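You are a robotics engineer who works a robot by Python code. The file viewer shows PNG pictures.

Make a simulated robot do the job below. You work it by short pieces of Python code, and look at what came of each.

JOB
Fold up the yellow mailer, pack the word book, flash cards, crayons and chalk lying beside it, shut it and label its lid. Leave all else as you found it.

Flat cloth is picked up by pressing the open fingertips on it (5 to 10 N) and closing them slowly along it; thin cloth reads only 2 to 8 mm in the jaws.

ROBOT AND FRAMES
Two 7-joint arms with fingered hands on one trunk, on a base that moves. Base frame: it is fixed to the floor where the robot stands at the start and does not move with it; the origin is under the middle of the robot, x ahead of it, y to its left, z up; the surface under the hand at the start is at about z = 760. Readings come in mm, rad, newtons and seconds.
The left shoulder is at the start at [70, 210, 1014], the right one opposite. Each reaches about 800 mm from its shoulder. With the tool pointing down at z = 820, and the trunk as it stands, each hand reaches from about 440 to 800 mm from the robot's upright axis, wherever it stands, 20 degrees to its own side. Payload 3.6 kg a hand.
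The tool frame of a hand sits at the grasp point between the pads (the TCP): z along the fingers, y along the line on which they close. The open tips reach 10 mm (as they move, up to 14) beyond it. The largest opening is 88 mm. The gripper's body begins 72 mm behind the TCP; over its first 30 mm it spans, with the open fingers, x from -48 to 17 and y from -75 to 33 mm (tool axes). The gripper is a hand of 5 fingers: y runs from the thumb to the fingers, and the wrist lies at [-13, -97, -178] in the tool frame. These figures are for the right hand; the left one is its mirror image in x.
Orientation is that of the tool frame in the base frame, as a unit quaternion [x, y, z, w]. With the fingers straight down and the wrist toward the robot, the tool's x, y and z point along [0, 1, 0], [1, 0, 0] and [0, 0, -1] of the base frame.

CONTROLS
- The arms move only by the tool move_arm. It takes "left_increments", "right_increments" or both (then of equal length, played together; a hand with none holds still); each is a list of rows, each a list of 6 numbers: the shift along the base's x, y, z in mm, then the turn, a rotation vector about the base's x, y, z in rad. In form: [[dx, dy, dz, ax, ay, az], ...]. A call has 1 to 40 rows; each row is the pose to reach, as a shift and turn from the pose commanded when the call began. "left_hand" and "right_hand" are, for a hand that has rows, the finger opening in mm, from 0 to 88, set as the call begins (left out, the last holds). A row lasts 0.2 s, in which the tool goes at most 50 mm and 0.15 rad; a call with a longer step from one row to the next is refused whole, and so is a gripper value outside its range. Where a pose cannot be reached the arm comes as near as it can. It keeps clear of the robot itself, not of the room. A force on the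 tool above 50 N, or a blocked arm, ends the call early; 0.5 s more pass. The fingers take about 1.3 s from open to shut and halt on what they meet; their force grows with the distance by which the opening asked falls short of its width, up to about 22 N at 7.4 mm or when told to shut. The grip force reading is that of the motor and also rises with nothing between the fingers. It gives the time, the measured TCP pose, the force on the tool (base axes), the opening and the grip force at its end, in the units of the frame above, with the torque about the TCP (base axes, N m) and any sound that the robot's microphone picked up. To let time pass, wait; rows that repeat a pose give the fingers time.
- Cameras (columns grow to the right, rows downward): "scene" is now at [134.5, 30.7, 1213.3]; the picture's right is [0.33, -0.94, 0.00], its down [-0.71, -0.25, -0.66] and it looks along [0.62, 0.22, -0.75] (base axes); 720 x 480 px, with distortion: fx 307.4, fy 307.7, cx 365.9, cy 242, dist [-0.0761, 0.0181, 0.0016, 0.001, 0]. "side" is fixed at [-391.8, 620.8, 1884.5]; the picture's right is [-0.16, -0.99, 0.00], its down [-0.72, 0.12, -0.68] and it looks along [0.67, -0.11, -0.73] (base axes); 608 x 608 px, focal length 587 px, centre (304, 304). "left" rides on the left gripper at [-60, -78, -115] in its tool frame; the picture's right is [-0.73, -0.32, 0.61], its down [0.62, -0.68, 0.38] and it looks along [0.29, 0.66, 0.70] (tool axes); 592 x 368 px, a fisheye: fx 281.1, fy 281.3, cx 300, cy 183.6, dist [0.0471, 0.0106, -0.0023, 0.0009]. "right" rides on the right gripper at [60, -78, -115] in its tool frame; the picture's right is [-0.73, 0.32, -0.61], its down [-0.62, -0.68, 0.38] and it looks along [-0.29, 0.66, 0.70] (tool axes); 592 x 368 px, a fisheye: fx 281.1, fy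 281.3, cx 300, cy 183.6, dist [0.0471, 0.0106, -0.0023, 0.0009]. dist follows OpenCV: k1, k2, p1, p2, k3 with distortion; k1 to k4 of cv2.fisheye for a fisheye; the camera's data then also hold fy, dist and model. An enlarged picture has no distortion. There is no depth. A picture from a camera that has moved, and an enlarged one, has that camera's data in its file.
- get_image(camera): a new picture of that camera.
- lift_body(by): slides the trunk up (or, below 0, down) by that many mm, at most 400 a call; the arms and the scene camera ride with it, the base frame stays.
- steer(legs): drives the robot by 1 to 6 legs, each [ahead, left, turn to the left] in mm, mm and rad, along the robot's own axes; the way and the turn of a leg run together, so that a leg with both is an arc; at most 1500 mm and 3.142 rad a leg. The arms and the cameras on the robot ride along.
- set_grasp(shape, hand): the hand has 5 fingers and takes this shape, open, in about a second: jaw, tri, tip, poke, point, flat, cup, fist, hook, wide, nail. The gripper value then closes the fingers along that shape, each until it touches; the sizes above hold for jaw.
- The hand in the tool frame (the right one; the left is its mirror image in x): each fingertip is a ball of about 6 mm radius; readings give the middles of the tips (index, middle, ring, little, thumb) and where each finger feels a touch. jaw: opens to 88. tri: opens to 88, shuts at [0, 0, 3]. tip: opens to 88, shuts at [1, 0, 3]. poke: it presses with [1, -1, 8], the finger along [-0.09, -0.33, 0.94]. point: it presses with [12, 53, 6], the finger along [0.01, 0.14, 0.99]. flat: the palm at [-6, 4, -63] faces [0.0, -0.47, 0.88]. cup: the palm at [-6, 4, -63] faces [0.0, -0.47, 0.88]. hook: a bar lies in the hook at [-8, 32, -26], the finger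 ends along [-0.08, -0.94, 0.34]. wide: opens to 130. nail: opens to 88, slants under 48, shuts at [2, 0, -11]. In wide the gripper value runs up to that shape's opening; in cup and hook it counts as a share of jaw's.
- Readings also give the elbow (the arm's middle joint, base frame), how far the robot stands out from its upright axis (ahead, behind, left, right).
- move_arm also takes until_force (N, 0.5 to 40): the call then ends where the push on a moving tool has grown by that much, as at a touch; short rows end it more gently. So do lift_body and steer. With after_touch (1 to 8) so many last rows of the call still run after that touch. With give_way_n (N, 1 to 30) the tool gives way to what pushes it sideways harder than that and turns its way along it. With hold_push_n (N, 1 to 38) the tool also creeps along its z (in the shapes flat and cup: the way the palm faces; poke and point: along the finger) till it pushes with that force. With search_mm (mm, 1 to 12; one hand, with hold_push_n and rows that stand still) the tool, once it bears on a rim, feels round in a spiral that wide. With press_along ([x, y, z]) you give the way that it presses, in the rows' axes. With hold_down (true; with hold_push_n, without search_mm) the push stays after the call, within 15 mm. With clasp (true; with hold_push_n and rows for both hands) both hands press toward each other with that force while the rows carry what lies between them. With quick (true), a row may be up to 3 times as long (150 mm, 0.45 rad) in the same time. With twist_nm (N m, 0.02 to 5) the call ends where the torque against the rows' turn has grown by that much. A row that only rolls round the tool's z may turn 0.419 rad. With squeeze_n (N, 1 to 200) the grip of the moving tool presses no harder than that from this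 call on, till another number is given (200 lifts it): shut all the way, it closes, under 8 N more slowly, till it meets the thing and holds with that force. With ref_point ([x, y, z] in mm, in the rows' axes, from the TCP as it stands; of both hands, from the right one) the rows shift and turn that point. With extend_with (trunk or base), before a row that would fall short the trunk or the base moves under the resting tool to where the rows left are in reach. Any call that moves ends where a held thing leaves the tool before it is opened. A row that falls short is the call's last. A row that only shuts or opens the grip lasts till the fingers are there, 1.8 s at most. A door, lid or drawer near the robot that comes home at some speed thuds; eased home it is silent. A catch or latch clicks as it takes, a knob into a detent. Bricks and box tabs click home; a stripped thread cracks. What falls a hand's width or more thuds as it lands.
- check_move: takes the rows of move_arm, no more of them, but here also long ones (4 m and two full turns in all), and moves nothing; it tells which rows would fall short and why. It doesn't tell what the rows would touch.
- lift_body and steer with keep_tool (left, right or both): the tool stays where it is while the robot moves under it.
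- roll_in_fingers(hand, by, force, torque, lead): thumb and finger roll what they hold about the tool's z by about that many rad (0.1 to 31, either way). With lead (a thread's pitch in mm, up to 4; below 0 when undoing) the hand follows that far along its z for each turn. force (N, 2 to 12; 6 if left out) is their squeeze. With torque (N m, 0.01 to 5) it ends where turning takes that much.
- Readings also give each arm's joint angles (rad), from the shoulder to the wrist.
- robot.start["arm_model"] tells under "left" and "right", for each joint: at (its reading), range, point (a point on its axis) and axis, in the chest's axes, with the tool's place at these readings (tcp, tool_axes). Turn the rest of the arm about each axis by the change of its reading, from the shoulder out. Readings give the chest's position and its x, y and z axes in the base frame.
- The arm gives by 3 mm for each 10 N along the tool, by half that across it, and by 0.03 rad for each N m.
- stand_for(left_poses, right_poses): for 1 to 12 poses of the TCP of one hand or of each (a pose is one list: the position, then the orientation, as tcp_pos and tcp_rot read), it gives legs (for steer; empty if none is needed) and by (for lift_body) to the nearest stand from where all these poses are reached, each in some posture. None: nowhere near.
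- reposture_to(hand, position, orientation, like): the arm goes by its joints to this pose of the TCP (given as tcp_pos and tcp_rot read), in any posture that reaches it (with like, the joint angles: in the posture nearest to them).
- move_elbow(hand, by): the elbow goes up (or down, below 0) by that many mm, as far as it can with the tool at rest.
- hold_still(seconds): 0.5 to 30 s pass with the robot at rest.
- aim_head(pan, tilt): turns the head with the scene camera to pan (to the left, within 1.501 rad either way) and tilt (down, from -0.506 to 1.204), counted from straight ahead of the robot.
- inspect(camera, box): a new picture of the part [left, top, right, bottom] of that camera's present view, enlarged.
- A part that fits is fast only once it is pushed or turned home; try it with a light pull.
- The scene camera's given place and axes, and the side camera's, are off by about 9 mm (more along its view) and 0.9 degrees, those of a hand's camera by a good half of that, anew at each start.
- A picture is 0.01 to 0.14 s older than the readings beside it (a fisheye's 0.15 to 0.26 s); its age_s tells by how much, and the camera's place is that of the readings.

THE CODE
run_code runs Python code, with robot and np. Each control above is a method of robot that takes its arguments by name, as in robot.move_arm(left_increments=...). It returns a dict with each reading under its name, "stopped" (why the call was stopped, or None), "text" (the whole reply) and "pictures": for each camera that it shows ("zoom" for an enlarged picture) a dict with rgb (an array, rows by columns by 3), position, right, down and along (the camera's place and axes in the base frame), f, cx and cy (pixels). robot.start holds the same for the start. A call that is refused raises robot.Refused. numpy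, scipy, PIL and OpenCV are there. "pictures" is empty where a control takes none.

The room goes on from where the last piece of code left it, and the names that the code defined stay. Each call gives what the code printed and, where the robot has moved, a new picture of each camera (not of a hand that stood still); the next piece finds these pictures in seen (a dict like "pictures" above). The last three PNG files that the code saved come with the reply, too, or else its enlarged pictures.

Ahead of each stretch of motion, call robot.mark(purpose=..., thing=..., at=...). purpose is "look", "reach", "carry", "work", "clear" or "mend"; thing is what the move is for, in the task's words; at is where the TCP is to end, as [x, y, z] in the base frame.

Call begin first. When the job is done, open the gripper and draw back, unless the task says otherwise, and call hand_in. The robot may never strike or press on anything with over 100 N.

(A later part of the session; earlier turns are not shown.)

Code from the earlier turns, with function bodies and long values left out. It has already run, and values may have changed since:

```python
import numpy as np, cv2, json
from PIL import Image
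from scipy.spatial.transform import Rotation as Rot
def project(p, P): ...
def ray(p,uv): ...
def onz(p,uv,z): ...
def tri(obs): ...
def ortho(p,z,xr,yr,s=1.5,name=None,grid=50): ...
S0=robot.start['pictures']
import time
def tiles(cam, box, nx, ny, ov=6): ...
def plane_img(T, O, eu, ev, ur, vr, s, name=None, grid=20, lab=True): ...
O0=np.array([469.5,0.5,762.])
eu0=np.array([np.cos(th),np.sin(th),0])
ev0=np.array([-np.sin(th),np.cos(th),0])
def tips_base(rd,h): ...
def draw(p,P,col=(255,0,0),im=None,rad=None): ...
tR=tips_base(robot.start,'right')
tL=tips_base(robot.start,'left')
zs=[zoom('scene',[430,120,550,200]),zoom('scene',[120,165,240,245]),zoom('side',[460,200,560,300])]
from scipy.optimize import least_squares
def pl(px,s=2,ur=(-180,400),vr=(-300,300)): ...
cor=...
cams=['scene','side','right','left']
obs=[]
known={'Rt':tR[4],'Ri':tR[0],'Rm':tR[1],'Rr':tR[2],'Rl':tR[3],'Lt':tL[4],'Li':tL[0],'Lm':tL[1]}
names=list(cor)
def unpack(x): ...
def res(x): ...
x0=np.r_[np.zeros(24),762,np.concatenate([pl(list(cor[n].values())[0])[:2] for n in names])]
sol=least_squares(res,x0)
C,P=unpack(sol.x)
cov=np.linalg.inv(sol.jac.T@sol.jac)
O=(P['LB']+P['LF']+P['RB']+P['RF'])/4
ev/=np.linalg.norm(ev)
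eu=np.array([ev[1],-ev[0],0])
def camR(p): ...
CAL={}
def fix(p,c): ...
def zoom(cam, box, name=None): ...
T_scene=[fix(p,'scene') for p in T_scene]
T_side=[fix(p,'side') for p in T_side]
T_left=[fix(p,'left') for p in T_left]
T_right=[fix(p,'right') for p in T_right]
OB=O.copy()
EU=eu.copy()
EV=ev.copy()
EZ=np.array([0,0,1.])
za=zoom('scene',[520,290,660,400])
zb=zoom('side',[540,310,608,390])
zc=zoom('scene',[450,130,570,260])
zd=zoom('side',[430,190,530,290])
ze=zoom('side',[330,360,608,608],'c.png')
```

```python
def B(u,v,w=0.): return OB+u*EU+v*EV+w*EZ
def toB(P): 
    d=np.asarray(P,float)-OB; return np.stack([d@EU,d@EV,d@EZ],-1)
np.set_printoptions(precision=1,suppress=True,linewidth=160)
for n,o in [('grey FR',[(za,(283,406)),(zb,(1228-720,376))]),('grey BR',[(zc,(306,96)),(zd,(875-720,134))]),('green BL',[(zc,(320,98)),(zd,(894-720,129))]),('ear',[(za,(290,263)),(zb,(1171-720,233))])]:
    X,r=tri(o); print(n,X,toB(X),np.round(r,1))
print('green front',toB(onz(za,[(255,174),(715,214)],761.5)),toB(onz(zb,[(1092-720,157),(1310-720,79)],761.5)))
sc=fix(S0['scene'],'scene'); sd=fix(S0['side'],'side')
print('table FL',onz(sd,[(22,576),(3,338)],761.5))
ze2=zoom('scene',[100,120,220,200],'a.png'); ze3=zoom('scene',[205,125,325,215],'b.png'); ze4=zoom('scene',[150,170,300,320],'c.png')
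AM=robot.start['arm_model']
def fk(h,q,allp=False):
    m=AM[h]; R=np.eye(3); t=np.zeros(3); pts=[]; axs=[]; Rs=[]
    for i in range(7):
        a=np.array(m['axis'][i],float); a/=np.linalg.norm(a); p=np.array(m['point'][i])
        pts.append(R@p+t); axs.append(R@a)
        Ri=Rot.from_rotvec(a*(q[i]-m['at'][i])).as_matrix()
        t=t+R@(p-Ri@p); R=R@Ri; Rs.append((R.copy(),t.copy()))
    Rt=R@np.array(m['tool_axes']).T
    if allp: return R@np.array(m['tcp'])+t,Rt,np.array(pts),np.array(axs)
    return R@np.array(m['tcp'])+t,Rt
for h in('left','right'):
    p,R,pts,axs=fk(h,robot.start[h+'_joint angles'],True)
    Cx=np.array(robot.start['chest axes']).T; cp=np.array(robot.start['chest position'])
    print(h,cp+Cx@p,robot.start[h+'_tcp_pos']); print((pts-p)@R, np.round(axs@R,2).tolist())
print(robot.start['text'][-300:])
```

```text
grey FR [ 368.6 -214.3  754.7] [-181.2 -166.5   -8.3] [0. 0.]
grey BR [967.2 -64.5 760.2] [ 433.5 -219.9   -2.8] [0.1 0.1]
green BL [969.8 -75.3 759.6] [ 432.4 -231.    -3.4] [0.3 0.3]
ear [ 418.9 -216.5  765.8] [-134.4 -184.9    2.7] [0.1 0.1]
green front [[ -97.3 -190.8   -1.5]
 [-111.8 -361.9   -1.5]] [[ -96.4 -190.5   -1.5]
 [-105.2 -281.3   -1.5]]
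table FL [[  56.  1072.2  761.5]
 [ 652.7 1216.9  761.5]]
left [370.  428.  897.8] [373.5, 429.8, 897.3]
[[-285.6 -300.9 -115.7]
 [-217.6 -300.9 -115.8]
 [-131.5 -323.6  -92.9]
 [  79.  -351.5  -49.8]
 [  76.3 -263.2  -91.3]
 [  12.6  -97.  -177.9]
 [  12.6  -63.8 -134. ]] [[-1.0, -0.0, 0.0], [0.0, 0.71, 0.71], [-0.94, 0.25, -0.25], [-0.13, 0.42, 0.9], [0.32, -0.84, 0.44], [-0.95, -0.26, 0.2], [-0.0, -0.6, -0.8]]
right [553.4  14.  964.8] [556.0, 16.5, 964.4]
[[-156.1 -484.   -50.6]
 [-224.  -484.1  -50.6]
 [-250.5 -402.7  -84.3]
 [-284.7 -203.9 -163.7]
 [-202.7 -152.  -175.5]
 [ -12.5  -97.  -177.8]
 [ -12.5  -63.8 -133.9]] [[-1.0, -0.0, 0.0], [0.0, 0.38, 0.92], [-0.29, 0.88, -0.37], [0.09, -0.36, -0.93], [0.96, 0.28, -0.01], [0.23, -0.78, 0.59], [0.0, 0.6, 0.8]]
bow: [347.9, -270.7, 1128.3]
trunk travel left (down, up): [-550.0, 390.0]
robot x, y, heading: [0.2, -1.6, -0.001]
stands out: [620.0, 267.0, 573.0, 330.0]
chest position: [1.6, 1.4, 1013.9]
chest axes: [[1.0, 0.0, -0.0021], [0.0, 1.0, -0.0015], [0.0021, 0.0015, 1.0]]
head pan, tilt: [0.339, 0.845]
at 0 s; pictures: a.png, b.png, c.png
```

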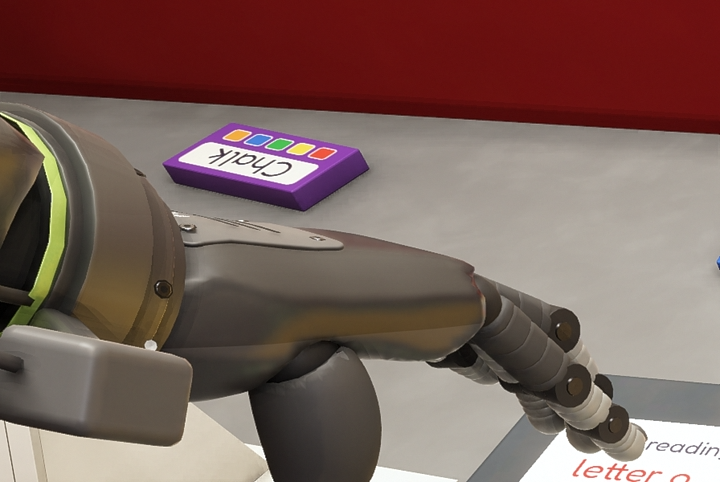

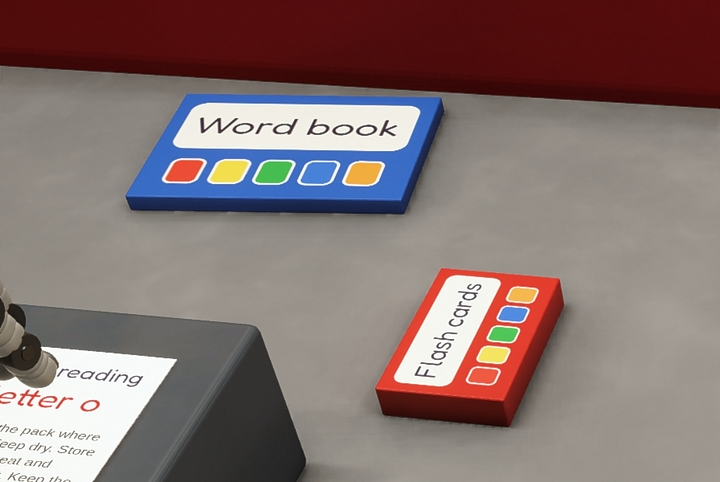

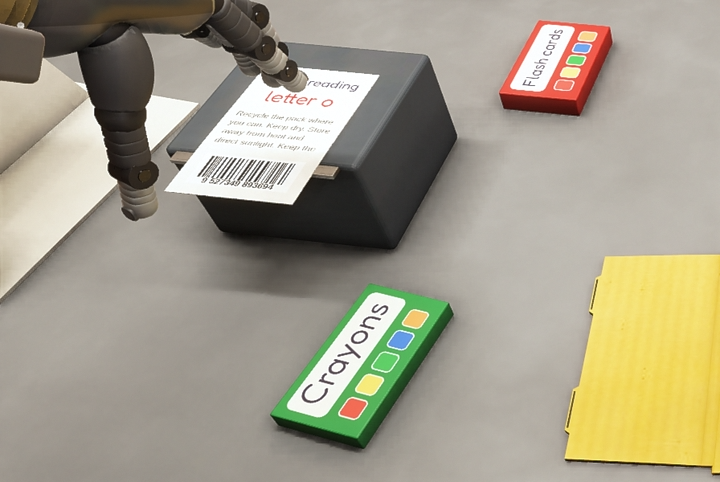

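```python
def Rz(a): return Rot.from_rotvec([0,0,a]).as_matrix()
RDOWN=np.array([[0,1,0],[1,0,0],[0,0,-1.]]).T
def TH(): return np.arctan2(EU[1],EU[0])
def ori(yaw,pitch=0,roll=0):
    """tool orientation in base frame. yaw: direction of tool y in box frame (deg); pitch>0: fingers (z) swing toward +y (hand flatter, wrist lower);
    roll>0: z swings toward tool +x (left when seen from the wrist)"""
    R=Rz(TH()+np.radians(yaw))@RDOWN
    R=R@Rot.from_rotvec([-np.radians(pitch),0,0]).as_matrix()
    R=Rot.from_rotvec(Rz(TH()+np.radians(yaw))@np.array([np.radians(roll),0,0])).as_matrix()@R
    return R
_AX={h:np.array([np.array(a)/np.linalg.norm(a) for a in AM[h]['axis']]) for h in AM}
_PT={h:np.array(AM[h]['point']) for h in AM}; _AT={h:np.array(AM[h]['at']) for h in AM}; _RG={h:np.array(AM[h]['range']) for h in AM}
_TA={h:Rot.from_matrix(np.array(AM[h]['tool_axes']).T).as_matrix() for h in AM}; _TC={h:np.array(AM[h]['tcp']) for h in AM}
def rod(a,t):
    K=np.array([[0,-a[2],a[1]],[a[2],0,-a[0]],[-a[1],a[0],0]]); return np.eye(3)+np.sin(t)*K+(1-np.cos(t))*K@K
def fk(h,q):
    R=np.eye(3); t=np.zeros(3); pts=np.zeros((7,3)); axs=np.zeros((7,3))
    for i in range(7):
        a=_AX[h][i]; p=_PT[h][i]; pts[i]=R@p+t; axs[i]=R@a
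        Ri=rod(a,q[i]-_AT[h][i]); t=t+R@(p-Ri@p); R=R@Ri
    return R@_TC[h]+t,R@_TA[h],pts,axs
def logR(R):
    c=np.clip((np.trace(R)-1)/2,-1,1); a=np.arccos(c); v=np.array([R[2,1]-R[1,2],R[0,2]-R[2,0],R[1,0]-R[0,1]])
    return v*0.5 if a<1e-6 else (v*a/(2*np.sin(a)) if a<3.1 else Rot.from_matrix(R).as_rotvec())
def ik(h,p,R,q0,it=60,null=0.15):
    q=np.array(q0,float); lo,hi=_RG[h][:,0],_RG[h][:,1]; mid=(lo+hi)/2; hw=(hi-lo)/2
    for k in range(it):
        pc,Rc,pts,axs=fk(h,q)
        e=np.r_[(p-pc)/300,logR(R@Rc.T)]
        J=np.vstack([np.cross(axs,pc-pts).T/300,axs.T])
        x=(q-mid)/hw; g=-(x**7)*null*3*(k<it-10)
        w=np.ones(7)
        for rep in range(2):
            Jw=J*w; Jp=(Jw.T@np.linalg.inv(Jw@Jw.T+1e-3*np.eye(6)))*w[:,None]
            dq=Jp@e+(np.eye(7)-Jp@J)@(g*w)
            bl=((q<=lo+1e-6)&(dq<0))|((q>=hi-1e-6)&(dq>0))
            if not bl.any(): break
            w[bl]=0
        n=np.abs(dq).max(); 
        if n>0.3: dq*=0.3/n
        q=np.clip(q+dq,lo,hi)
        if n<1e-4 and k>=3: break
    pc,Rc,pts,axs=fk(h,q)
    return q,np.linalg.norm(p-pc),np.linalg.norm(logR(R@Rc.T)),np.min(np.minimum(q-lo,hi-q)),pts
SEED={'left':np.array([0.3,0.8,0.8,1.6,1.0,-0.9,0.5]),'right':np.array([0.3,0.8,-0.8,1.6,-1.0,0.9,-0.5])}
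def ik_stand(h,P,R,stand,q0=None,**k):
    cp,hd=stand; Rc=Rz(hd)
    q,ep,er,mg,pts=ik(h,Rc.T@(P-cp),Rc.T@R,SEED[h] if q0 is None else q0,**k)
    return q,ep,er,mg,cp+pts@Rc.T
tests=[((0,0,10),0),((0,0,10),45),((0,0,10),90),((0,50,10),90),((-150,-50,10),0),((-150,-50,10),45),((0,-280,10),90),((0,-280,10),45),((0,-280,10),0),((0,-110,160),90),((130,-170,10),0),((130,-170,10),90),((130,-170,10),135),((310,-110,10),90),((310,-110,10),30),((80,0,300),30),((0,-110,40),-30)]
t0=time.time()
for du in(-450,-520):
  for zc_ in(1014,1120,1220,1300):
    cp=B(du,0); cp[2]=zc_; out=[]
    for (pp,yaw) in tests:
        q,ep,er,mg,pts=ik_stand('right',B(*pp),ori(yaw),(cp,TH()))
        out.append('%5.2f'%mg if ep<2 and er<0.02 else '  -- ')
    print(du,zc_,' '.join(out))
print(time.time()-t0)
```

```text
-450 1014   --   0.43  0.33  0.23   --    --   0.27  0.04  0.23  0.39  0.32  0.29   --    --    --   0.28  0.16
-450 1120  0.00  0.48  0.45  0.38  0.07  0.06  0.40  0.60  0.36  0.48  0.34  0.35   --    --    --   0.37  0.12
-450 1220  0.18  0.62  0.55  0.52  0.27  0.34  0.47  0.10  0.47  0.52  0.41  0.32   --    --    --   0.39  0.10
-450 1300  0.36  0.81  0.68  0.58  0.43  0.63  0.48  0.51  0.65  0.55  0.65   --    --    --    --   0.40  0.15
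-520 1014  0.24  0.51  0.54  0.55   --   0.09  0.24  0.16  0.33  0.30  0.38  0.00   --    --    --   0.26  0.17
-520 1120  0.00  0.59  0.54  0.53  0.00  0.25  0.33  0.26  0.40  0.41  0.42   --    --    --    --   0.37  0.16
-520 1220  0.20  0.75  0.57  0.55  0.22  0.51  0.36  0.56  0.51  0.47  0.58   --    --    --    --   0.43  0.19
-520 1300  0.44  0.68  0.46   --   0.40  0.75   --   0.81  0.70  0.50  0.34   --    --    --    --   0.47  0.28
3.5017993450164795
at 0 s; pictures: none, as the robot has not moved
```

```python
zf=zoom('scene',[280,360,560,480],'a.png')
print('foot scene',onz(sc,[(445,441),(442,432)],0),toB(onz(sc,[(445,441)],0)))
print('foot side',onz(ze,[(365,350),(350,335)],0),toB(onz(ze,[(365,350)],0)))
for z in (200,250,300,350): print(z,onz(ze,[(440,402),(250,425),(195,500),(510,445)],z).round().tolist())
print('robot in box frame',toB([0,0,0]))
```

```text
foot scene [[ 399.5 -171.     0. ]
 [ 423.8 -155.7    0. ]] [[-137.9 -135.6 -763. ]]
foot side [[ 402.  -167.1    0. ]
 [ 429.3 -153.2    0. ]] [[-134.3 -132.8 -763. ]]
200 [[232.0, -156.0, 200.0], [241.0, 107.0, 200.0], [157.0, 207.0, 200.0], [163.0, -223.0, 200.0]]
250 [[213.0, -133.0, 250.0], [222.0, 122.0, 250.0], [141.0, 219.0, 250.0], [146.0, -199.0, 250.0]]
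300 [[195.0, -111.0, 300.0], [203.0, 137.0, 300.0], [125.0, 231.0, 300.0], [130.0, -174.0, 300.0]]
350 [[176.0, -88.0, 350.0], [184.0, 152.0, 350.0], [109.0, 243.0, 350.0], [113.0, -149.0, 350.0]]
robot in box frame [-459.9  156.2 -763. ]
at 0 s; pictures: a.png
```

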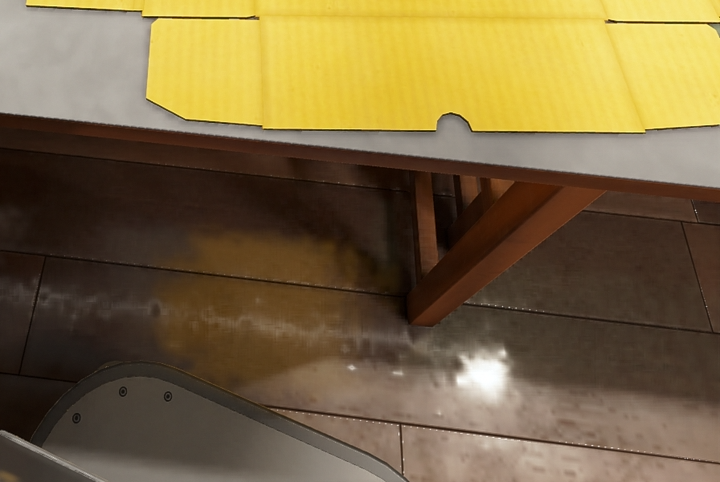

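```python
LAST=dict(robot.start)
def upd(r,show=True):
    global LAST
    for k,v in r.items():
        if k not in('pictures',): LAST[k]=v
    if show: brief(r)
    return r
def brief(r):
    s='t=%.1f stop=%s'%(r.get('clock',-1),r.get('stopped'))
    for h in('left','right'):
        if h+'_tcp_pos' in r:
            f=np.array(r[h+'_force']); 
            s+='\n %s B%s F%s gap %.1f gf %.1f q%s'%(h,toB(r[h+'_tcp_pos']),np.array([f@EU,f@EV,f[2]]),r[h+'_finger_gap'],r[h+'_grip_force'],np.round(r[h+'_joint angles'],2).tolist())
    known_=('_tcp_pos','_tcp_rot','_force','_ft_torque','_finger_gap','_grip_force','_shape','_fingertips','_joint angles','_elbow')
    ex={k:v for k,v in r.items() if not k.endswith(known_) and k not in('stopped','text','clock','pictures','trunk travel left (down, up)','stands out','chest position','chest axes','head pan, tilt','robot x, y, heading')}
    if ex: s+='\n '+str(ex)
    print(s)
robot.mark(purpose='reach',thing='yellow mailer',at=B(0,0,200).tolist())
r=upd(robot.lift_body(by=190))
def leg_to(xy,hd):
    x,y,h0=LAST['robot x, y, heading']; dth=hd-h0
    d=Rz(-h0-dth/2)[:2,:2]@(np.array(xy[:2])-[x,y])
    k=1 if abs(dth)<1e-6 else dth/(2*np.sin(dth/2))
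    return [float(d[0]*k),float(d[1]*k),float(dth)]
lg=leg_to(B(-470,0),TH()); print(lg)
r=upd(robot.steer(legs=[lg]))
r=upd(robot.aim_head(pan=0,tilt=1.0)); print(r['text'])
```

```text
t=2.9 stop=None
 left B[ 32.3 441.  323.5] F[-0.8 -0.1  0.3] gap 87.7 gf 0.1 q[-0.78, 1.21, 1.2, 2.24, 1.38, -1.42, 0.33]
 right B[ 71.3 -11.  390.6] F[-0.5  0.1  0.4] gap 87.4 gf 0.0 q[1.97, 0.29, -1.66, 1.6, -1.82, 1.42, -1.81]
[16.047722292278838, -154.81901256365742, 0.33284982769807764]
t=5.1 stop=None
 left B[-96.5 431.4 322.8] F[-0.1  0.7  0.4] gap 87.7 gf 0.1 q[-0.78, 1.21, 1.2, 2.24, 1.39, -1.42, 0.33]
 right B[ 86.4  15.9 390.5] F[ 0.5 -0.1  0. ] gap 87.4 gf 0.0 q[1.97, 0.29, -1.66, 1.6, -1.82, 1.42, -1.81]
t=6.3 stop=None
 left B[-96.1 429.9 323.5] F[ 0.8  0.9 -0.2] gap 87.7 gf 0.0 q[-0.78, 1.21, 1.2, 2.24, 1.39, -1.42, 0.33]
 right B[ 87.3  14.7 390.7] F[ 0.1 -1.1  0.9] gap 87.4 gf 0.1 q[1.97, 0.29, -1.66, 1.6, -1.82, 1.42, -1.81]
clock: 6.3
left_tcp_pos: [254.8, 377.3, 1086.5]
left_tcp_rot: [0.582, 0.813, -0.001, 0.001]
left_force: [0.5, 1.1, -0.2]
left_ft_torque: [-0.01, -0.03, 0.01]
left_finger_gap: 87.7
left_grip_force: 0.0
left_shape: jaw
left_fingertips: [[-5.4, 49.2, 2.0], [9.0, 50.0, 2.7], [23.2, 49.7, 0.0], [35.4, 48.4, -16.6], [0.1, -50.4, 0.4]]
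left_joint angles: [-0.778, 1.213, 1.199, 2.236, 1.386, -1.419, 0.33]
left_elbow: [-104.7, 336.9, 1138.5]
right_tcp_pos: [563.4, 44.5, 1153.7]
right_tcp_rot: [0.582, 0.813, -0.001, -0.001]
right_force: [0.4, -1.0, 0.9]
right_ft_torque: [0.02, 0.0, 0.04]
right_finger_gap: 87.4
right_grip_force: 0.1
right_shape: jaw
right_fingertips: [[5.0, 48.8, 2.3], [-8.8, 49.6, 3.6], [-23.4, 50.4, 0.6], [-36.1, 47.5, -16.0], [-0.2, -49.7, 1.4]]
right_joint angles: [1.969, 0.291, -1.663, 1.595, -1.817, 1.415, -1.808]
right_elbow: [460.9, -292.4, 1317.3]
trunk travel left (down, up): [-738.0, 202.0]
robot x, y, heading: [42.5, -148.0, 0.33]
stands out: [620.0, 267.0, 573.0, 330.0]
chest position: [42.2, -148.0, 1202.6]
chest axes: [[0.9461, 0.3239, -0.0021], [-0.3239, 0.9461, -0.0016], [0.0015, 0.0022, 1.0]]
head pan, tilt: [-0.002, 1.0]
at 6 s; pictures: scene, right, left, side
```

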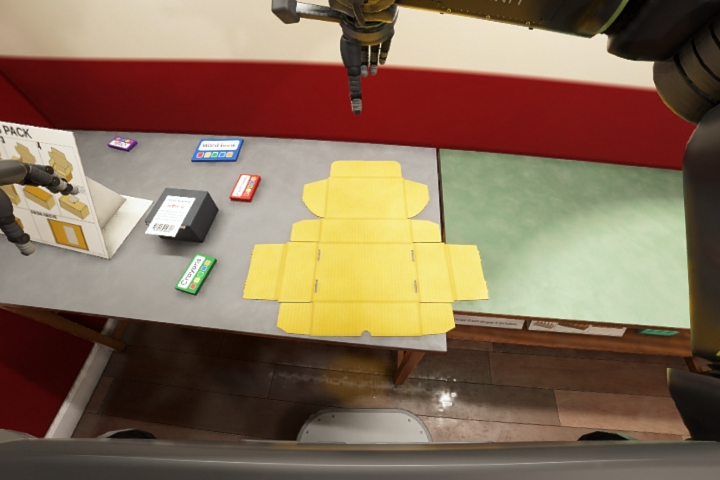

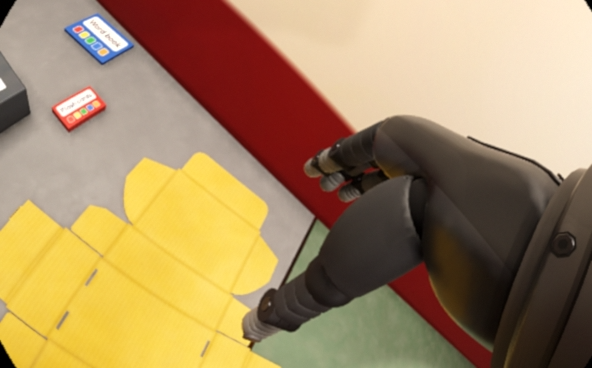

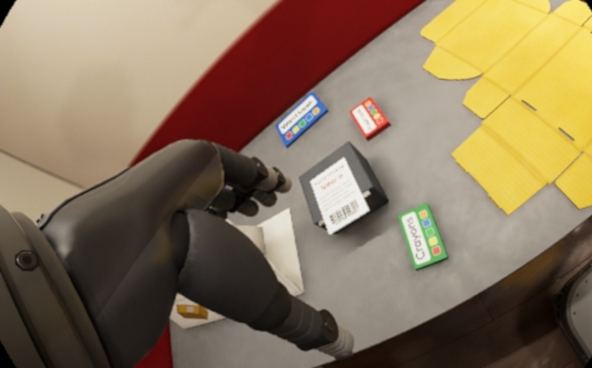

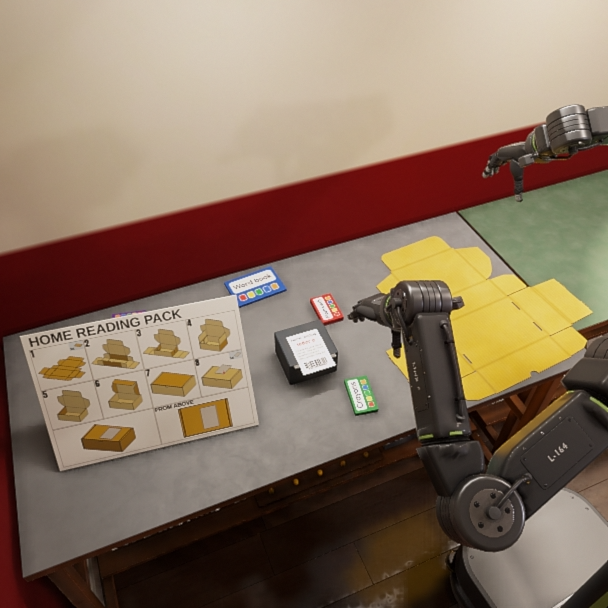

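```python
# box model; coordinates (u,v,w) with w=0 on the top face of the flat floor
def Tr(axis,pt,deg):
    R=rod(np.array(axis,float),np.radians(deg)); pt=np.array(pt,float); M=np.eye(4); M[:3,:3]=R; M[:3,3]=pt-R@pt; return M
HZ=-0.75
def panels(A):
    g=lambda k:A.get(k,0.)
    out={}
    def add(n,M,poly): 
        p=np.array([[a,b,0,1.] for a,b in poly]); out[n]=((M@p.T).T[:,:3],M)
    I=np.eye(4)
    add('floor',I,[(-76.5,-118.5),(-76.5,118.5),(76.5,118.5),(76.5,-118.5)])
    Mf=Tr((0,1,0),(-76.5,0,HZ),g('F')); Mb=Tr((0,-1,0),(76.5,0,HZ),g('K'))
    add('F',Mf,[(-76.5,-115.7),(-76.5,115.7),(-151.5,115.7),(-151.5,11),(-144,8),(-140.7,0),(-144,-8),(-151.5,-11),(-151.5,-115.7)])
    add('K',Mb,[(76.5,-115.7),(76.5,115.7),(151.5,115.7),(151.5,-115.7)])
    Ml=Mb@Tr((0,-1,0),(151.5,0,HZ),g('lid')); add('lid',Ml,[(151.5,-107.5),(151.5,107.5),(301,107.5),(301,-107.5)])
    Mt=Ml@Tr((0,-1,0),(301,0,HZ),g('T')); add('T',Mt,[(301,-103),(301,103),(348,103),(358,100.5),(364,96.5),(368.5,90),(370.5,81),(370.5,-81),(368.5,-90),(364,-96.5),(358,-100.5),(348,-103)])
    for s,n in((1,'L'),(-1,'R')):
        ear=[(80,115.7),(80,183.5),(83.5,187.2),(133.5,187.2),(146.5,162.5),(149.5,115.7)]
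        add('EF'+n,Mf@Tr((s,0,0),(0,s*115.7,HZ),g('EF'+n)),[(-a,s*b) for a,b in ear])
        add('EK'+n,Mb@Tr((s,0,0),(0,s*115.7,HZ),g('EK'+n)),[(a,s*b) for a,b in ear])
        add('D'+n,Ml@Tr((s,0,0),(0,s*107.5,HZ),g('D'+n)),[(a,s*b) for a,b in [(154.5,107.5),(156.3,118),(161.5,129),(170.3,140),(182.5,151),(198,162),(217,172.7),(271,172.7),(295,107.5)]])
        M1=Tr((s,0,0),(0,s*118.5,HZ),g('W'+n)); add('W'+n,M1,[(-78,s*118.5),(-78,s*194),(78,s*194),(78,s*118.5)])
        M2=M1@Tr((s,0,0),(0,s*194,HZ),g('S'+n)); add('S'+n,M2,[(-73.5,s*194),(-73.5,s*200),(73.5,s*200),(73.5,s*194)])
        M3=M2@Tr((s,0,0),(0,s*200,HZ),g('I'+n)); add('I'+n,M3,[(a,s*b) for a,b in [(-73.5,200),(-70.5,272.8),(-55.5,272.8),(-53.5,276),(-27.5,276),(-25.5,272.8),(25.5,272.8),(27.5,276),(53.5,276),(55.5,272.8),(70.5,272.8),(73.5,200)]])
        for k,t in((1,'b'),(-1,'f')): add('slot'+n+t,I,[(k*24.8,s*109.5),(k*56.2,s*109.5),(k*56.2,s*114),(k*24.8,s*114)])
    return out
def Bv(P): 
    P=np.asarray(P,float); return OB+P[...,0:1]*EU+P[...,1:2]*EV+P[...,2:3]*EZ
def overlay(p,A,name=None,only=None,im=None,col=(255,0,0)):
    im=p['rgb'].copy() if im is None else im
    for n,(poly,M) in panels(A).items():
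        if only and n not in only: continue
        pts=np.vstack([np.linspace(poly[i],poly[(i+1)%len(poly)],6,endpoint=False) for i in range(len(poly))])
        uv=project(p,Bv(pts))-0.5
        cv2.polylines(im,[np.clip(uv*16,-1e6,1e6).astype(np.int32)],True,col,1,cv2.LINE_AA,4)
    if name: Image.fromarray(im).save(name)
    return im
ST={}
z=zoom('scene',[230,150,500,345]); overlay(z,ST,'a.png')
z_=zoom('right',[0,140,300,368]); z2_=zoom('left',[400,0,592,230])
Image.fromarray(np.hstack([overlay(z_,ST),overlay(z2_,ST)])).save('b.png')
Tsc2=tiles('scene',[235,155,495,345],2,2)
plane_img(Tsc2,OB,EU,EV,(-180,400),(-300,300),2,'c.png');
```

```text
at 6 s; pictures: a.png, b.png, c.png
```

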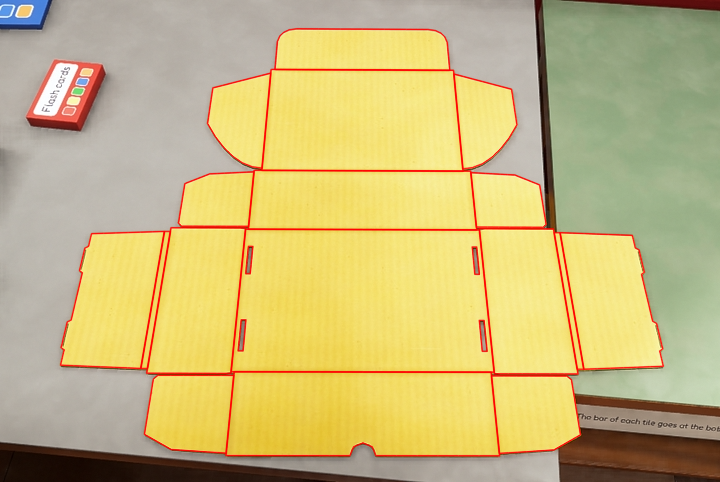

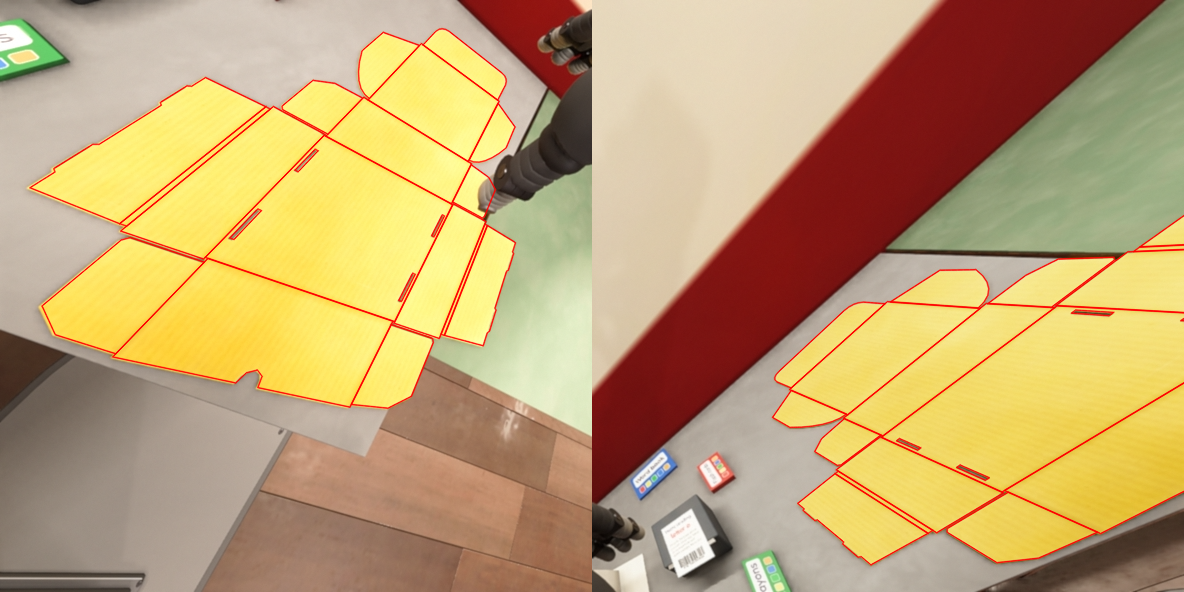

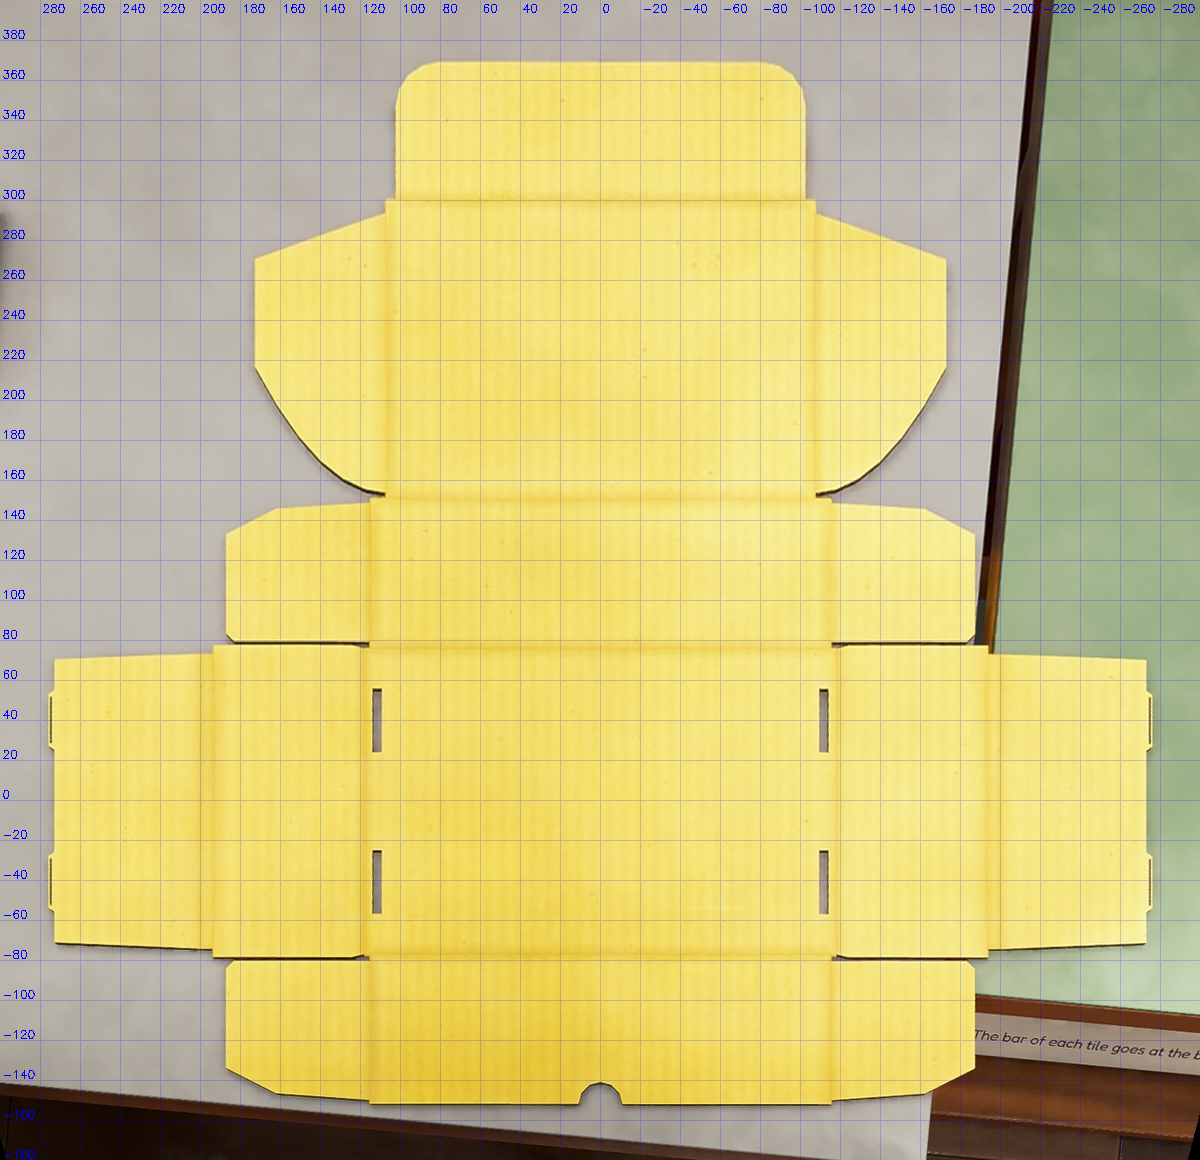

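```python
from scipy.spatial.transform import Slerp, RotationSpline
from scipy.interpolate import PchipInterpolator, CubicSpline
def meas(h): return np.array(LAST[h+'_tcp_pos'],float),Rot.from_quat(LAST[h+'_tcp_rot']).as_matrix()
CMD={h:meas(h) for h in('left','right')}
def dense(start,wps,blend=25,n=400):
    """polyline through poses with rounded corners -> dense list"""
    Ps=[start[0]]+[np.asarray(w[0],float) for w in wps]; Rs=[start[1]]+[w[1] for w in wps]
    L=[max(np.linalg.norm(Ps[i+1]-Ps[i]),np.linalg.norm(logR(Rs[i+1]@Rs[i].T))*300,1e-3) for i in range(len(wps))]
    s=np.r_[0,np.cumsum(L)]; t=np.linspace(0,s[-1],n)
    Pp=np.stack([np.interp(t,s,np.array(Ps)[:,k]) for k in range(3)],1)
    Q=Slerp(s,Rot.from_matrix(np.array(Rs)))(np.clip(t,0,s[-1])).as_quat()
    for i in range(1,n):
        if Q[i]@Q[i-1]<0: Q[i]*=-1
    if blend and len(wps)>1:
        k=int(min(blend/(t[1]-t[0]),n//3))
        if k>0:
            def sm(A):
                Ap=np.vstack([2*A[0]-A[k:0:-1],A,2*A[-1]-A[-2:-k-2:-1]]); ker=np.ones(2*k+1)/(2*k+1)
                return np.stack([np.convolve(Ap[:,j],ker,'valid') for j in range(A.shape[1])],1)
            Pp=sm(Pp); Q=sm(Q)
    return Pp,Rot.from_quat(Q),s[-1]
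def plan(L=None,R=None,step=32,blend=25,n=None,ease=True,start=None):
    W={h:w for h,w in(('left',L),('right',R)) if w}
    D={h:dense((start or CMD)[h],w,blend) for h,w in W.items()}
    if n is None: n=int(np.ceil(max(d[2] for d in D.values())/step*(1.2 if ease else 1)))
    n=max(n,1)
    x=np.arange(1,n+1)/n
    if ease and n>3:
        xx=np.linspace(0,1,401); vel=np.minimum(1,np.minimum(xx/0.2+0.25,(1-xx)/0.25+0.2)); cs=np.r_[0,np.cumsum(vel[1:])]; x=np.interp(x,xx,cs/cs[-1])
    out={}
    for h,(Pp,Rr,l) in D.items():
        t=np.linspace(0,1,len(Pp)); sl=Slerp(t,Rr)
        out[h]=[(np.array([np.interp(a,t,Pp[:,k]) for k in range(3)]),sl(min(a,1.0)).as_matrix()) for a in x]
    return out
def rows_of(h,poses):
    p0,R0=CMD[h]; return [[float(x) for x in np.r_[p-p0,Rot.from_matrix(R@R0.T).as_rotvec()]] for p,R in poses]
def check(pl_):
    kw={h+'_increments':rows_of(h,ps[:40] if len(ps)<=40 else [ps[int(i)] for i in np.linspace(0,len(ps)-1,40)]) for h,ps in pl_.items()}
    r=robot.check_move(**kw); print('check:',r['text'][:900]); return r
def run(pl_,lh=None,rh=None,show=True,hold=0,**kw):
    pl_={h:list(ps)+[ps[-1]]*hold for h,ps in pl_.items()}
    n=len(list(pl_.values())[0]); r=None
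    for i0 in range(0,n,40):
        a=dict(kw)
        for h,ps in pl_.items(): a[h+'_increments']=rows_of(h,ps[i0:i0+40])
        if lh is not None and 'left' in pl_: a['left_hand']=lh
        if rh is not None and 'right' in pl_: a['right_hand']=rh
        r=robot.move_arm(**a); upd(r,False)
        special=any(k in kw for k in('hold_push_n','give_way_n'))
        for h,ps in pl_.items():
            tgt=ps[min(i0+39,n-1)]
            if r['stopped'] or special:
                p,Rm=meas(h); f=np.array(r[h+'_force']); z=Rm[:,2]
                if np.linalg.norm(f)<1.5: f=f*0
                CMD[h]=(p-0.15*f-0.15*z*(f@z),Rm)
            else: CMD[h]=tgt
        if r['stopped']: break
    if show:
        brief(r)
        for h in pl_:
            p,Rm=meas(h); tgt=pl_[h][-1]
            print('  ',h,'off target',toB(p)-toB(tgt[0]),'rot %.3f'%np.linalg.norm(logR(Rm@tgt[1].T)))
    return r
def stand(): return np.array(LAST['chest position']),LAST['robot x, y, heading'][2]
def sim(pl_,q0=None,verbose=True):
    res_={}
    for h,ps in pl_.items():
        q=np.array(LAST[h+'_joint angles']) if q0 is None or h not in q0 else q0[h]; worst=(9,0); bad=[]
        for i,(p,R) in enumerate(ps):
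            q,ep,er,mg,pts=ik_stand(h,p,R,stand(),q,it=25,null=0.05)
            if ep>2 or er>0.02: bad.append(i)
            if mg<worst[0]: worst=(mg,i)
        res_[h]=q
        if verbose: print('sim',h,'rows',len(ps),'bad',bad,'min margin %.2f at %d'%worst,'q',np.round(q,2).tolist(),'elbow',toB(pts[3]))
    return res_
pl_=plan(L=[(B(-10,150,120),ori(-45)),(B(-10,40,25),ori(-55))],R=[(B(-60,-70,200),ori(20,5)),(B(-140,-60,40),ori(30,15))])
sim(pl_); check(pl_);
```

```text
sim left rows 19 bad [13, 14, 15, 16, 17, 18] min margin 0.00 at 12 q [-1.15, 2.57, 0.47, 2.09, -0.01, -0.23, 1.81] elbow [-147.8  366.5  524.8]
sim right rows 19 bad [13, 14, 15, 16, 17, 18] min margin 0.00 at 12 q [-0.37, 0.56, -0.44, 2.27, -2.86, 0.78, -3.0] elbow [-473.5 -360.4  181. ]
check: left hand would fall short: row 14, 15, 16, 17, 18, 19 (row 14: joint 1, 2 at its end (1 is at the shoulder); short by 17.0 mm and 0.017 rad; another posture of the arm reaches the last pose; with extend_with the robot looks for a place from which the rows are in reach)
right hand would fall short: row 13, 14, 15, 16, 17, 18, 19 (row 13: joint 5 at its end (1 is at the shoulder); short by 7.0 mm and 0.017 rad; another posture of the arm reaches the last pose; with extend_with the robot looks for a place from which the rows are in reach)
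left fingertips at the last pose, as now bent (base frame): [[499.0, 3.0, 787.0], [508.0, 14.0, 786.0], [517.0, 25.0, 789.0], [523.0, 37.0, 805.0], [422.0, 65.0, 788.0]]
right fingertips at the last pose, as now bent (base frame): [[399.0, -62.0, 814.0], [410.0, -70.0, 813.0], [420.0, -80.0, 816.0], [426.0, -93.0, 831.0], [340.0, -138.0, 789.0]]
at 6 s; pictures: scene, side
```

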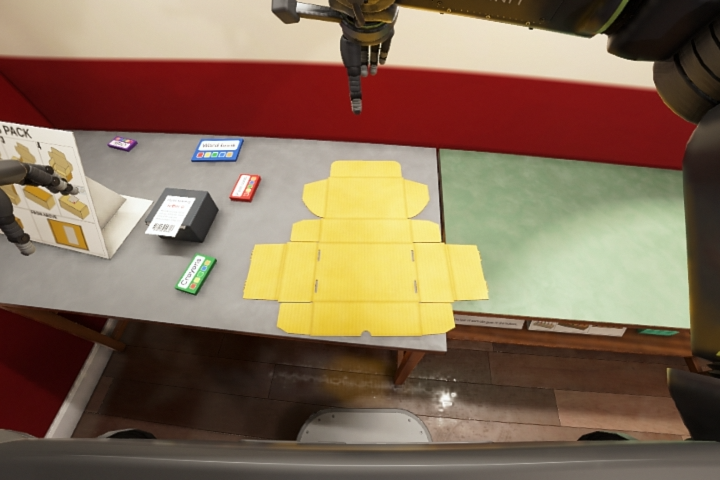

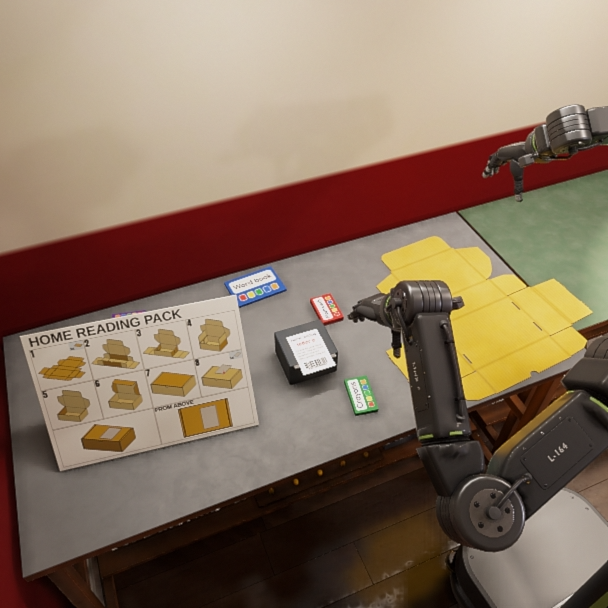

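```python
rng=np.random.default_rng(0)
def all_ik(h,P,R,st=None,n=30):
    out=[]
    for i in range(n):
        q0=_RG[h][:,0]+(0.1+0.8*rng.random(7))*(_RG[h][:,1]-_RG[h][:,0])
        q,ep,er,mg,pts=ik_stand(h,P,R,st or stand(),q0,it=80)
        if ep<2 and er<0.02 and not any(np.abs(q-o[0]).max()<0.45 for o in out): out.append((q,mg,pts))
    return sorted(out,key=lambda o:-o[1])
for pp,o in [((-140,-60,40),ori(30,15)),((0,0,10),ori(0)),((0,0,10),ori(55)),((0,-110,60),ori(90)),((0,-280,10),ori(90,15)),((120,-170,10),ori(90))]:
    print(pp)
    for q,mg,pts in all_ik('right',B(*pp),o)[:5]: print('   %.2f'%mg,np.round(q,2).tolist(),'elbow',toB(pts[3]))
```

```text
(-140, -60, 40)
   0.22 [-0.41, 0.38, -0.5, 2.29, -0.0, -0.85, 0.14] elbow [-491.9 -310.7  163.2]
   0.22 [0.28, 0.85, -1.31, 2.29, -0.3, -0.97, 1.09] elbow [-331.4 -420.4  226. ]
   0.07 [0.65, 0.86, -1.71, 2.29, 2.79, 1.06, -1.76] elbow [-269.8 -423.5  260.8]
   0.01 [-0.61, -0.26, -0.13, 2.29, -2.85, 0.96, 2.38] elbow [-547.  -126.5  181.3]
(0, 0, 10)
   0.24 [1.36, 0.2, -2.18, 1.69, -2.62, 1.14, -1.12] elbow [-105.3 -248.3  361.1]
   0.15 [1.11, 0.32, -1.86, 1.69, 0.38, -1.27, 1.75] elbow [-135.2 -280.1  300.3]
   0.14 [0.1, -0.11, -0.54, 1.69, -0.37, -1.27, 0.54] elbow [-344.5 -161.5  140.4]
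   0.11 [0.09, -0.13, -0.52, 1.69, 2.76, 1.26, -2.63] elbow [-348.9 -154.1  140.9]
(0, 0, 10)
   0.53 [0.66, 0.46, -1.17, 1.63, 0.74, -0.88, 0.07] elbow [-215.5 -322.5  220.9]
   0.46 [1.25, 0.46, -1.97, 1.63, -2.4, 0.5, -2.43] elbow [-132.8 -322.4  337.6]
   0.22 [0.27, 0.14, -0.56, 1.63, -2.63, 1.19, 2.73] elbow [-293.8 -237.2  152. ]
(0, -110, 60)
   0.54 [1.04, 0.76, -1.47, 1.59, -1.42, 0.88, 2.17] elbow [-190.5 -400.8  320.8]
   0.49 [0.98, 0.76, -1.38, 1.59, 1.67, -0.92, -0.96] elbow [-195.9 -399.5  309.9]
(0, -280, 10)
   0.32 [0.95, 0.92, -1.54, 1.08, -0.63, 1.09, 1.18] elbow [-230.2 -436.2  319.5]
   0.20 [0.7, 0.88, -1.05, 1.08, 2.17, -1.22, -1.83] elbow [-251.2 -429.   283.5]
(120, -170, 10)
   0.31 [1.14, 0.35, -1.62, 0.53, -0.89, 1.11, 1.43] elbow [-130.6 -288.5  314.4]
   0.22 [1.04, 0.34, -1.23, 0.53, 1.88, -1.19, -1.66] elbow [-138.  -285.9  298. ]
   0.07 [1.26, -0.12, 2.11, 0.52, 1.82, 1.34, 0.94] elbow [-112.5 -196.7  331.4]
at 6 s; pictures: none, as the robot has not moved
```

```python
SEED={'right':np.array([0.6,0.6,-1.2,1.7,0.5,-0.9,0.2]),'left':np.array([0.6,0.6,1.2,1.7,-0.5,0.9,-0.2])}
def repost(h,P,R,q=None):
    if q is None:
        q,ep,er,mg,pts=ik_stand(h,P,R,stand(),SEED[h]); print('like',np.round(q,2).tolist(),round(ep,1),round(mg,2),'elbow',toB(pts[3]))
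    r=robot.reposture_to(hand=h,position=[float(x) for x in P],orientation=Rot.from_matrix(R).as_quat().tolist(),like=[float(x) for x in q])
    upd(r); CMD[h]=(np.array(P),R) if not r['stopped'] else meas(h)
    return r
robot.mark(purpose='reach',thing='front wall of the yellow mailer',at=B(-140,-70,10).tolist())
r=upd(robot.set_grasp(shape='nail',hand='right'),False); print(r['right_fingertips'],r['right_finger_gap'])
try:
    repost('right',B(-140,-80,120),ori(25,10))
except robot.Refused as e: print('refused',e)
```

```text
[[0.4, 49.5, 2.3], [-7.7, -2.6, -35.6], [-21.0, -7.2, -42.1], [-31.0, -6.9, -46.5], [-0.2, -49.7, 1.4]] 88.0
like [0.1, 0.75, -0.89, 2.51, 0.01, -1.29, 0.75] 9.9 0.0 elbow [-358.6 -401.6  202.4]
refused it found no way there; nothing moved
at 7 s; pictures: scene, side
```

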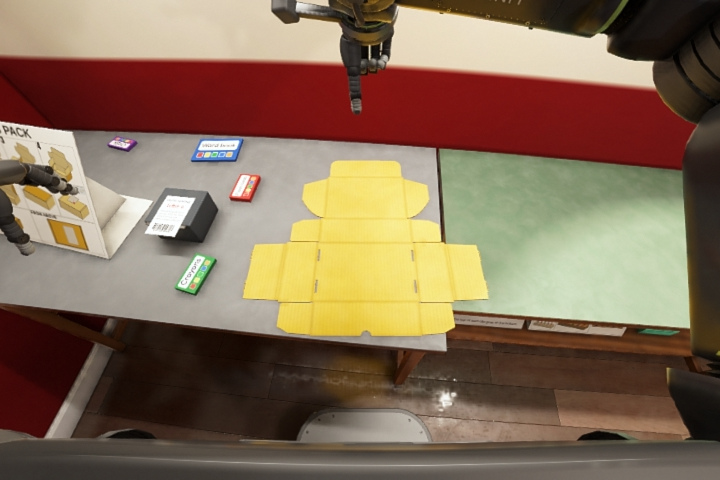

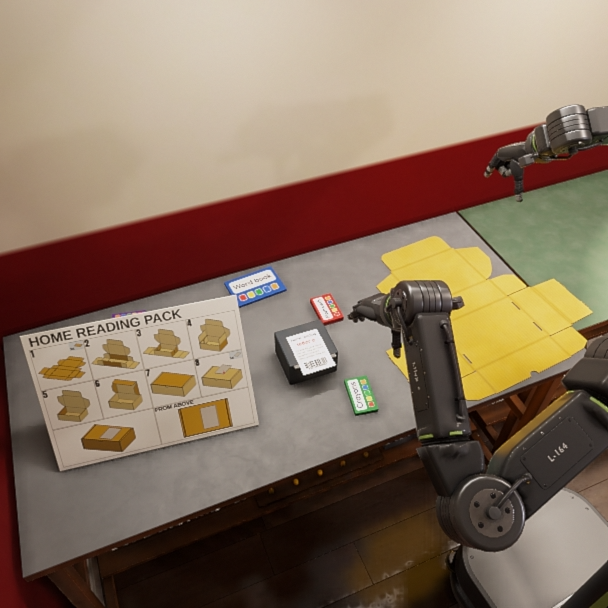

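```python
for P_,o in [(B(-110,-90,80),ori(35,8)),(B(-80,-110,110),ori(40,5))]:
    try:
        repost('right',P_,o); break
    except robot.Refused as e: print('refused',e)
robot.mark(purpose='reach',thing='floor of the yellow mailer',at=B(15,30,8).tolist())
try:
    repost('left',B(15,110,110),ori(-55))
except robot.Refused as e: print('refused',e)
```

```text
like [0.36, 0.93, -1.1, 2.36, 0.2, -1.0, 0.77] 0.0 0.16 elbow [-315.8 -439.   252.3]
t=10.6 stop=None
 left B[-95.9 429.5 323.7] F[ 0.6  0.8 -0.9] gap 87.7 gf 0.0 q[-0.78, 1.22, 1.19, 2.23, 1.38, -1.41, 0.33]
 right B[-110.5  -89.4   80.8] F[ 0.5 -0.3  0.2] gap 88.0 gf 0.2 q[0.32, 0.92, -1.06, 2.36, 0.2, -1.0, 0.74]
like [0.86, 0.83, -1.16, 1.88, 1.1, -0.92, -0.01] 0.0 0.49 elbow [-220.1  418.9  301.8]
t=14.7 stop=None
 left B[ 15.1 109.2 110.1] F[-0.1  0.6  0.2] gap 87.8 gf 0.1 q[0.84, 0.83, -1.13, 1.9, 1.09, -0.95, -0.0]
 right B[-110.9  -91.2   80.4] F[0.9 0.2 0. ] gap 88.0 gf 0.1 q[0.34, 0.93, -1.08, 2.37, 0.2, -1.0, 0.76]
at 15 s; pictures: scene, right, left, side
```

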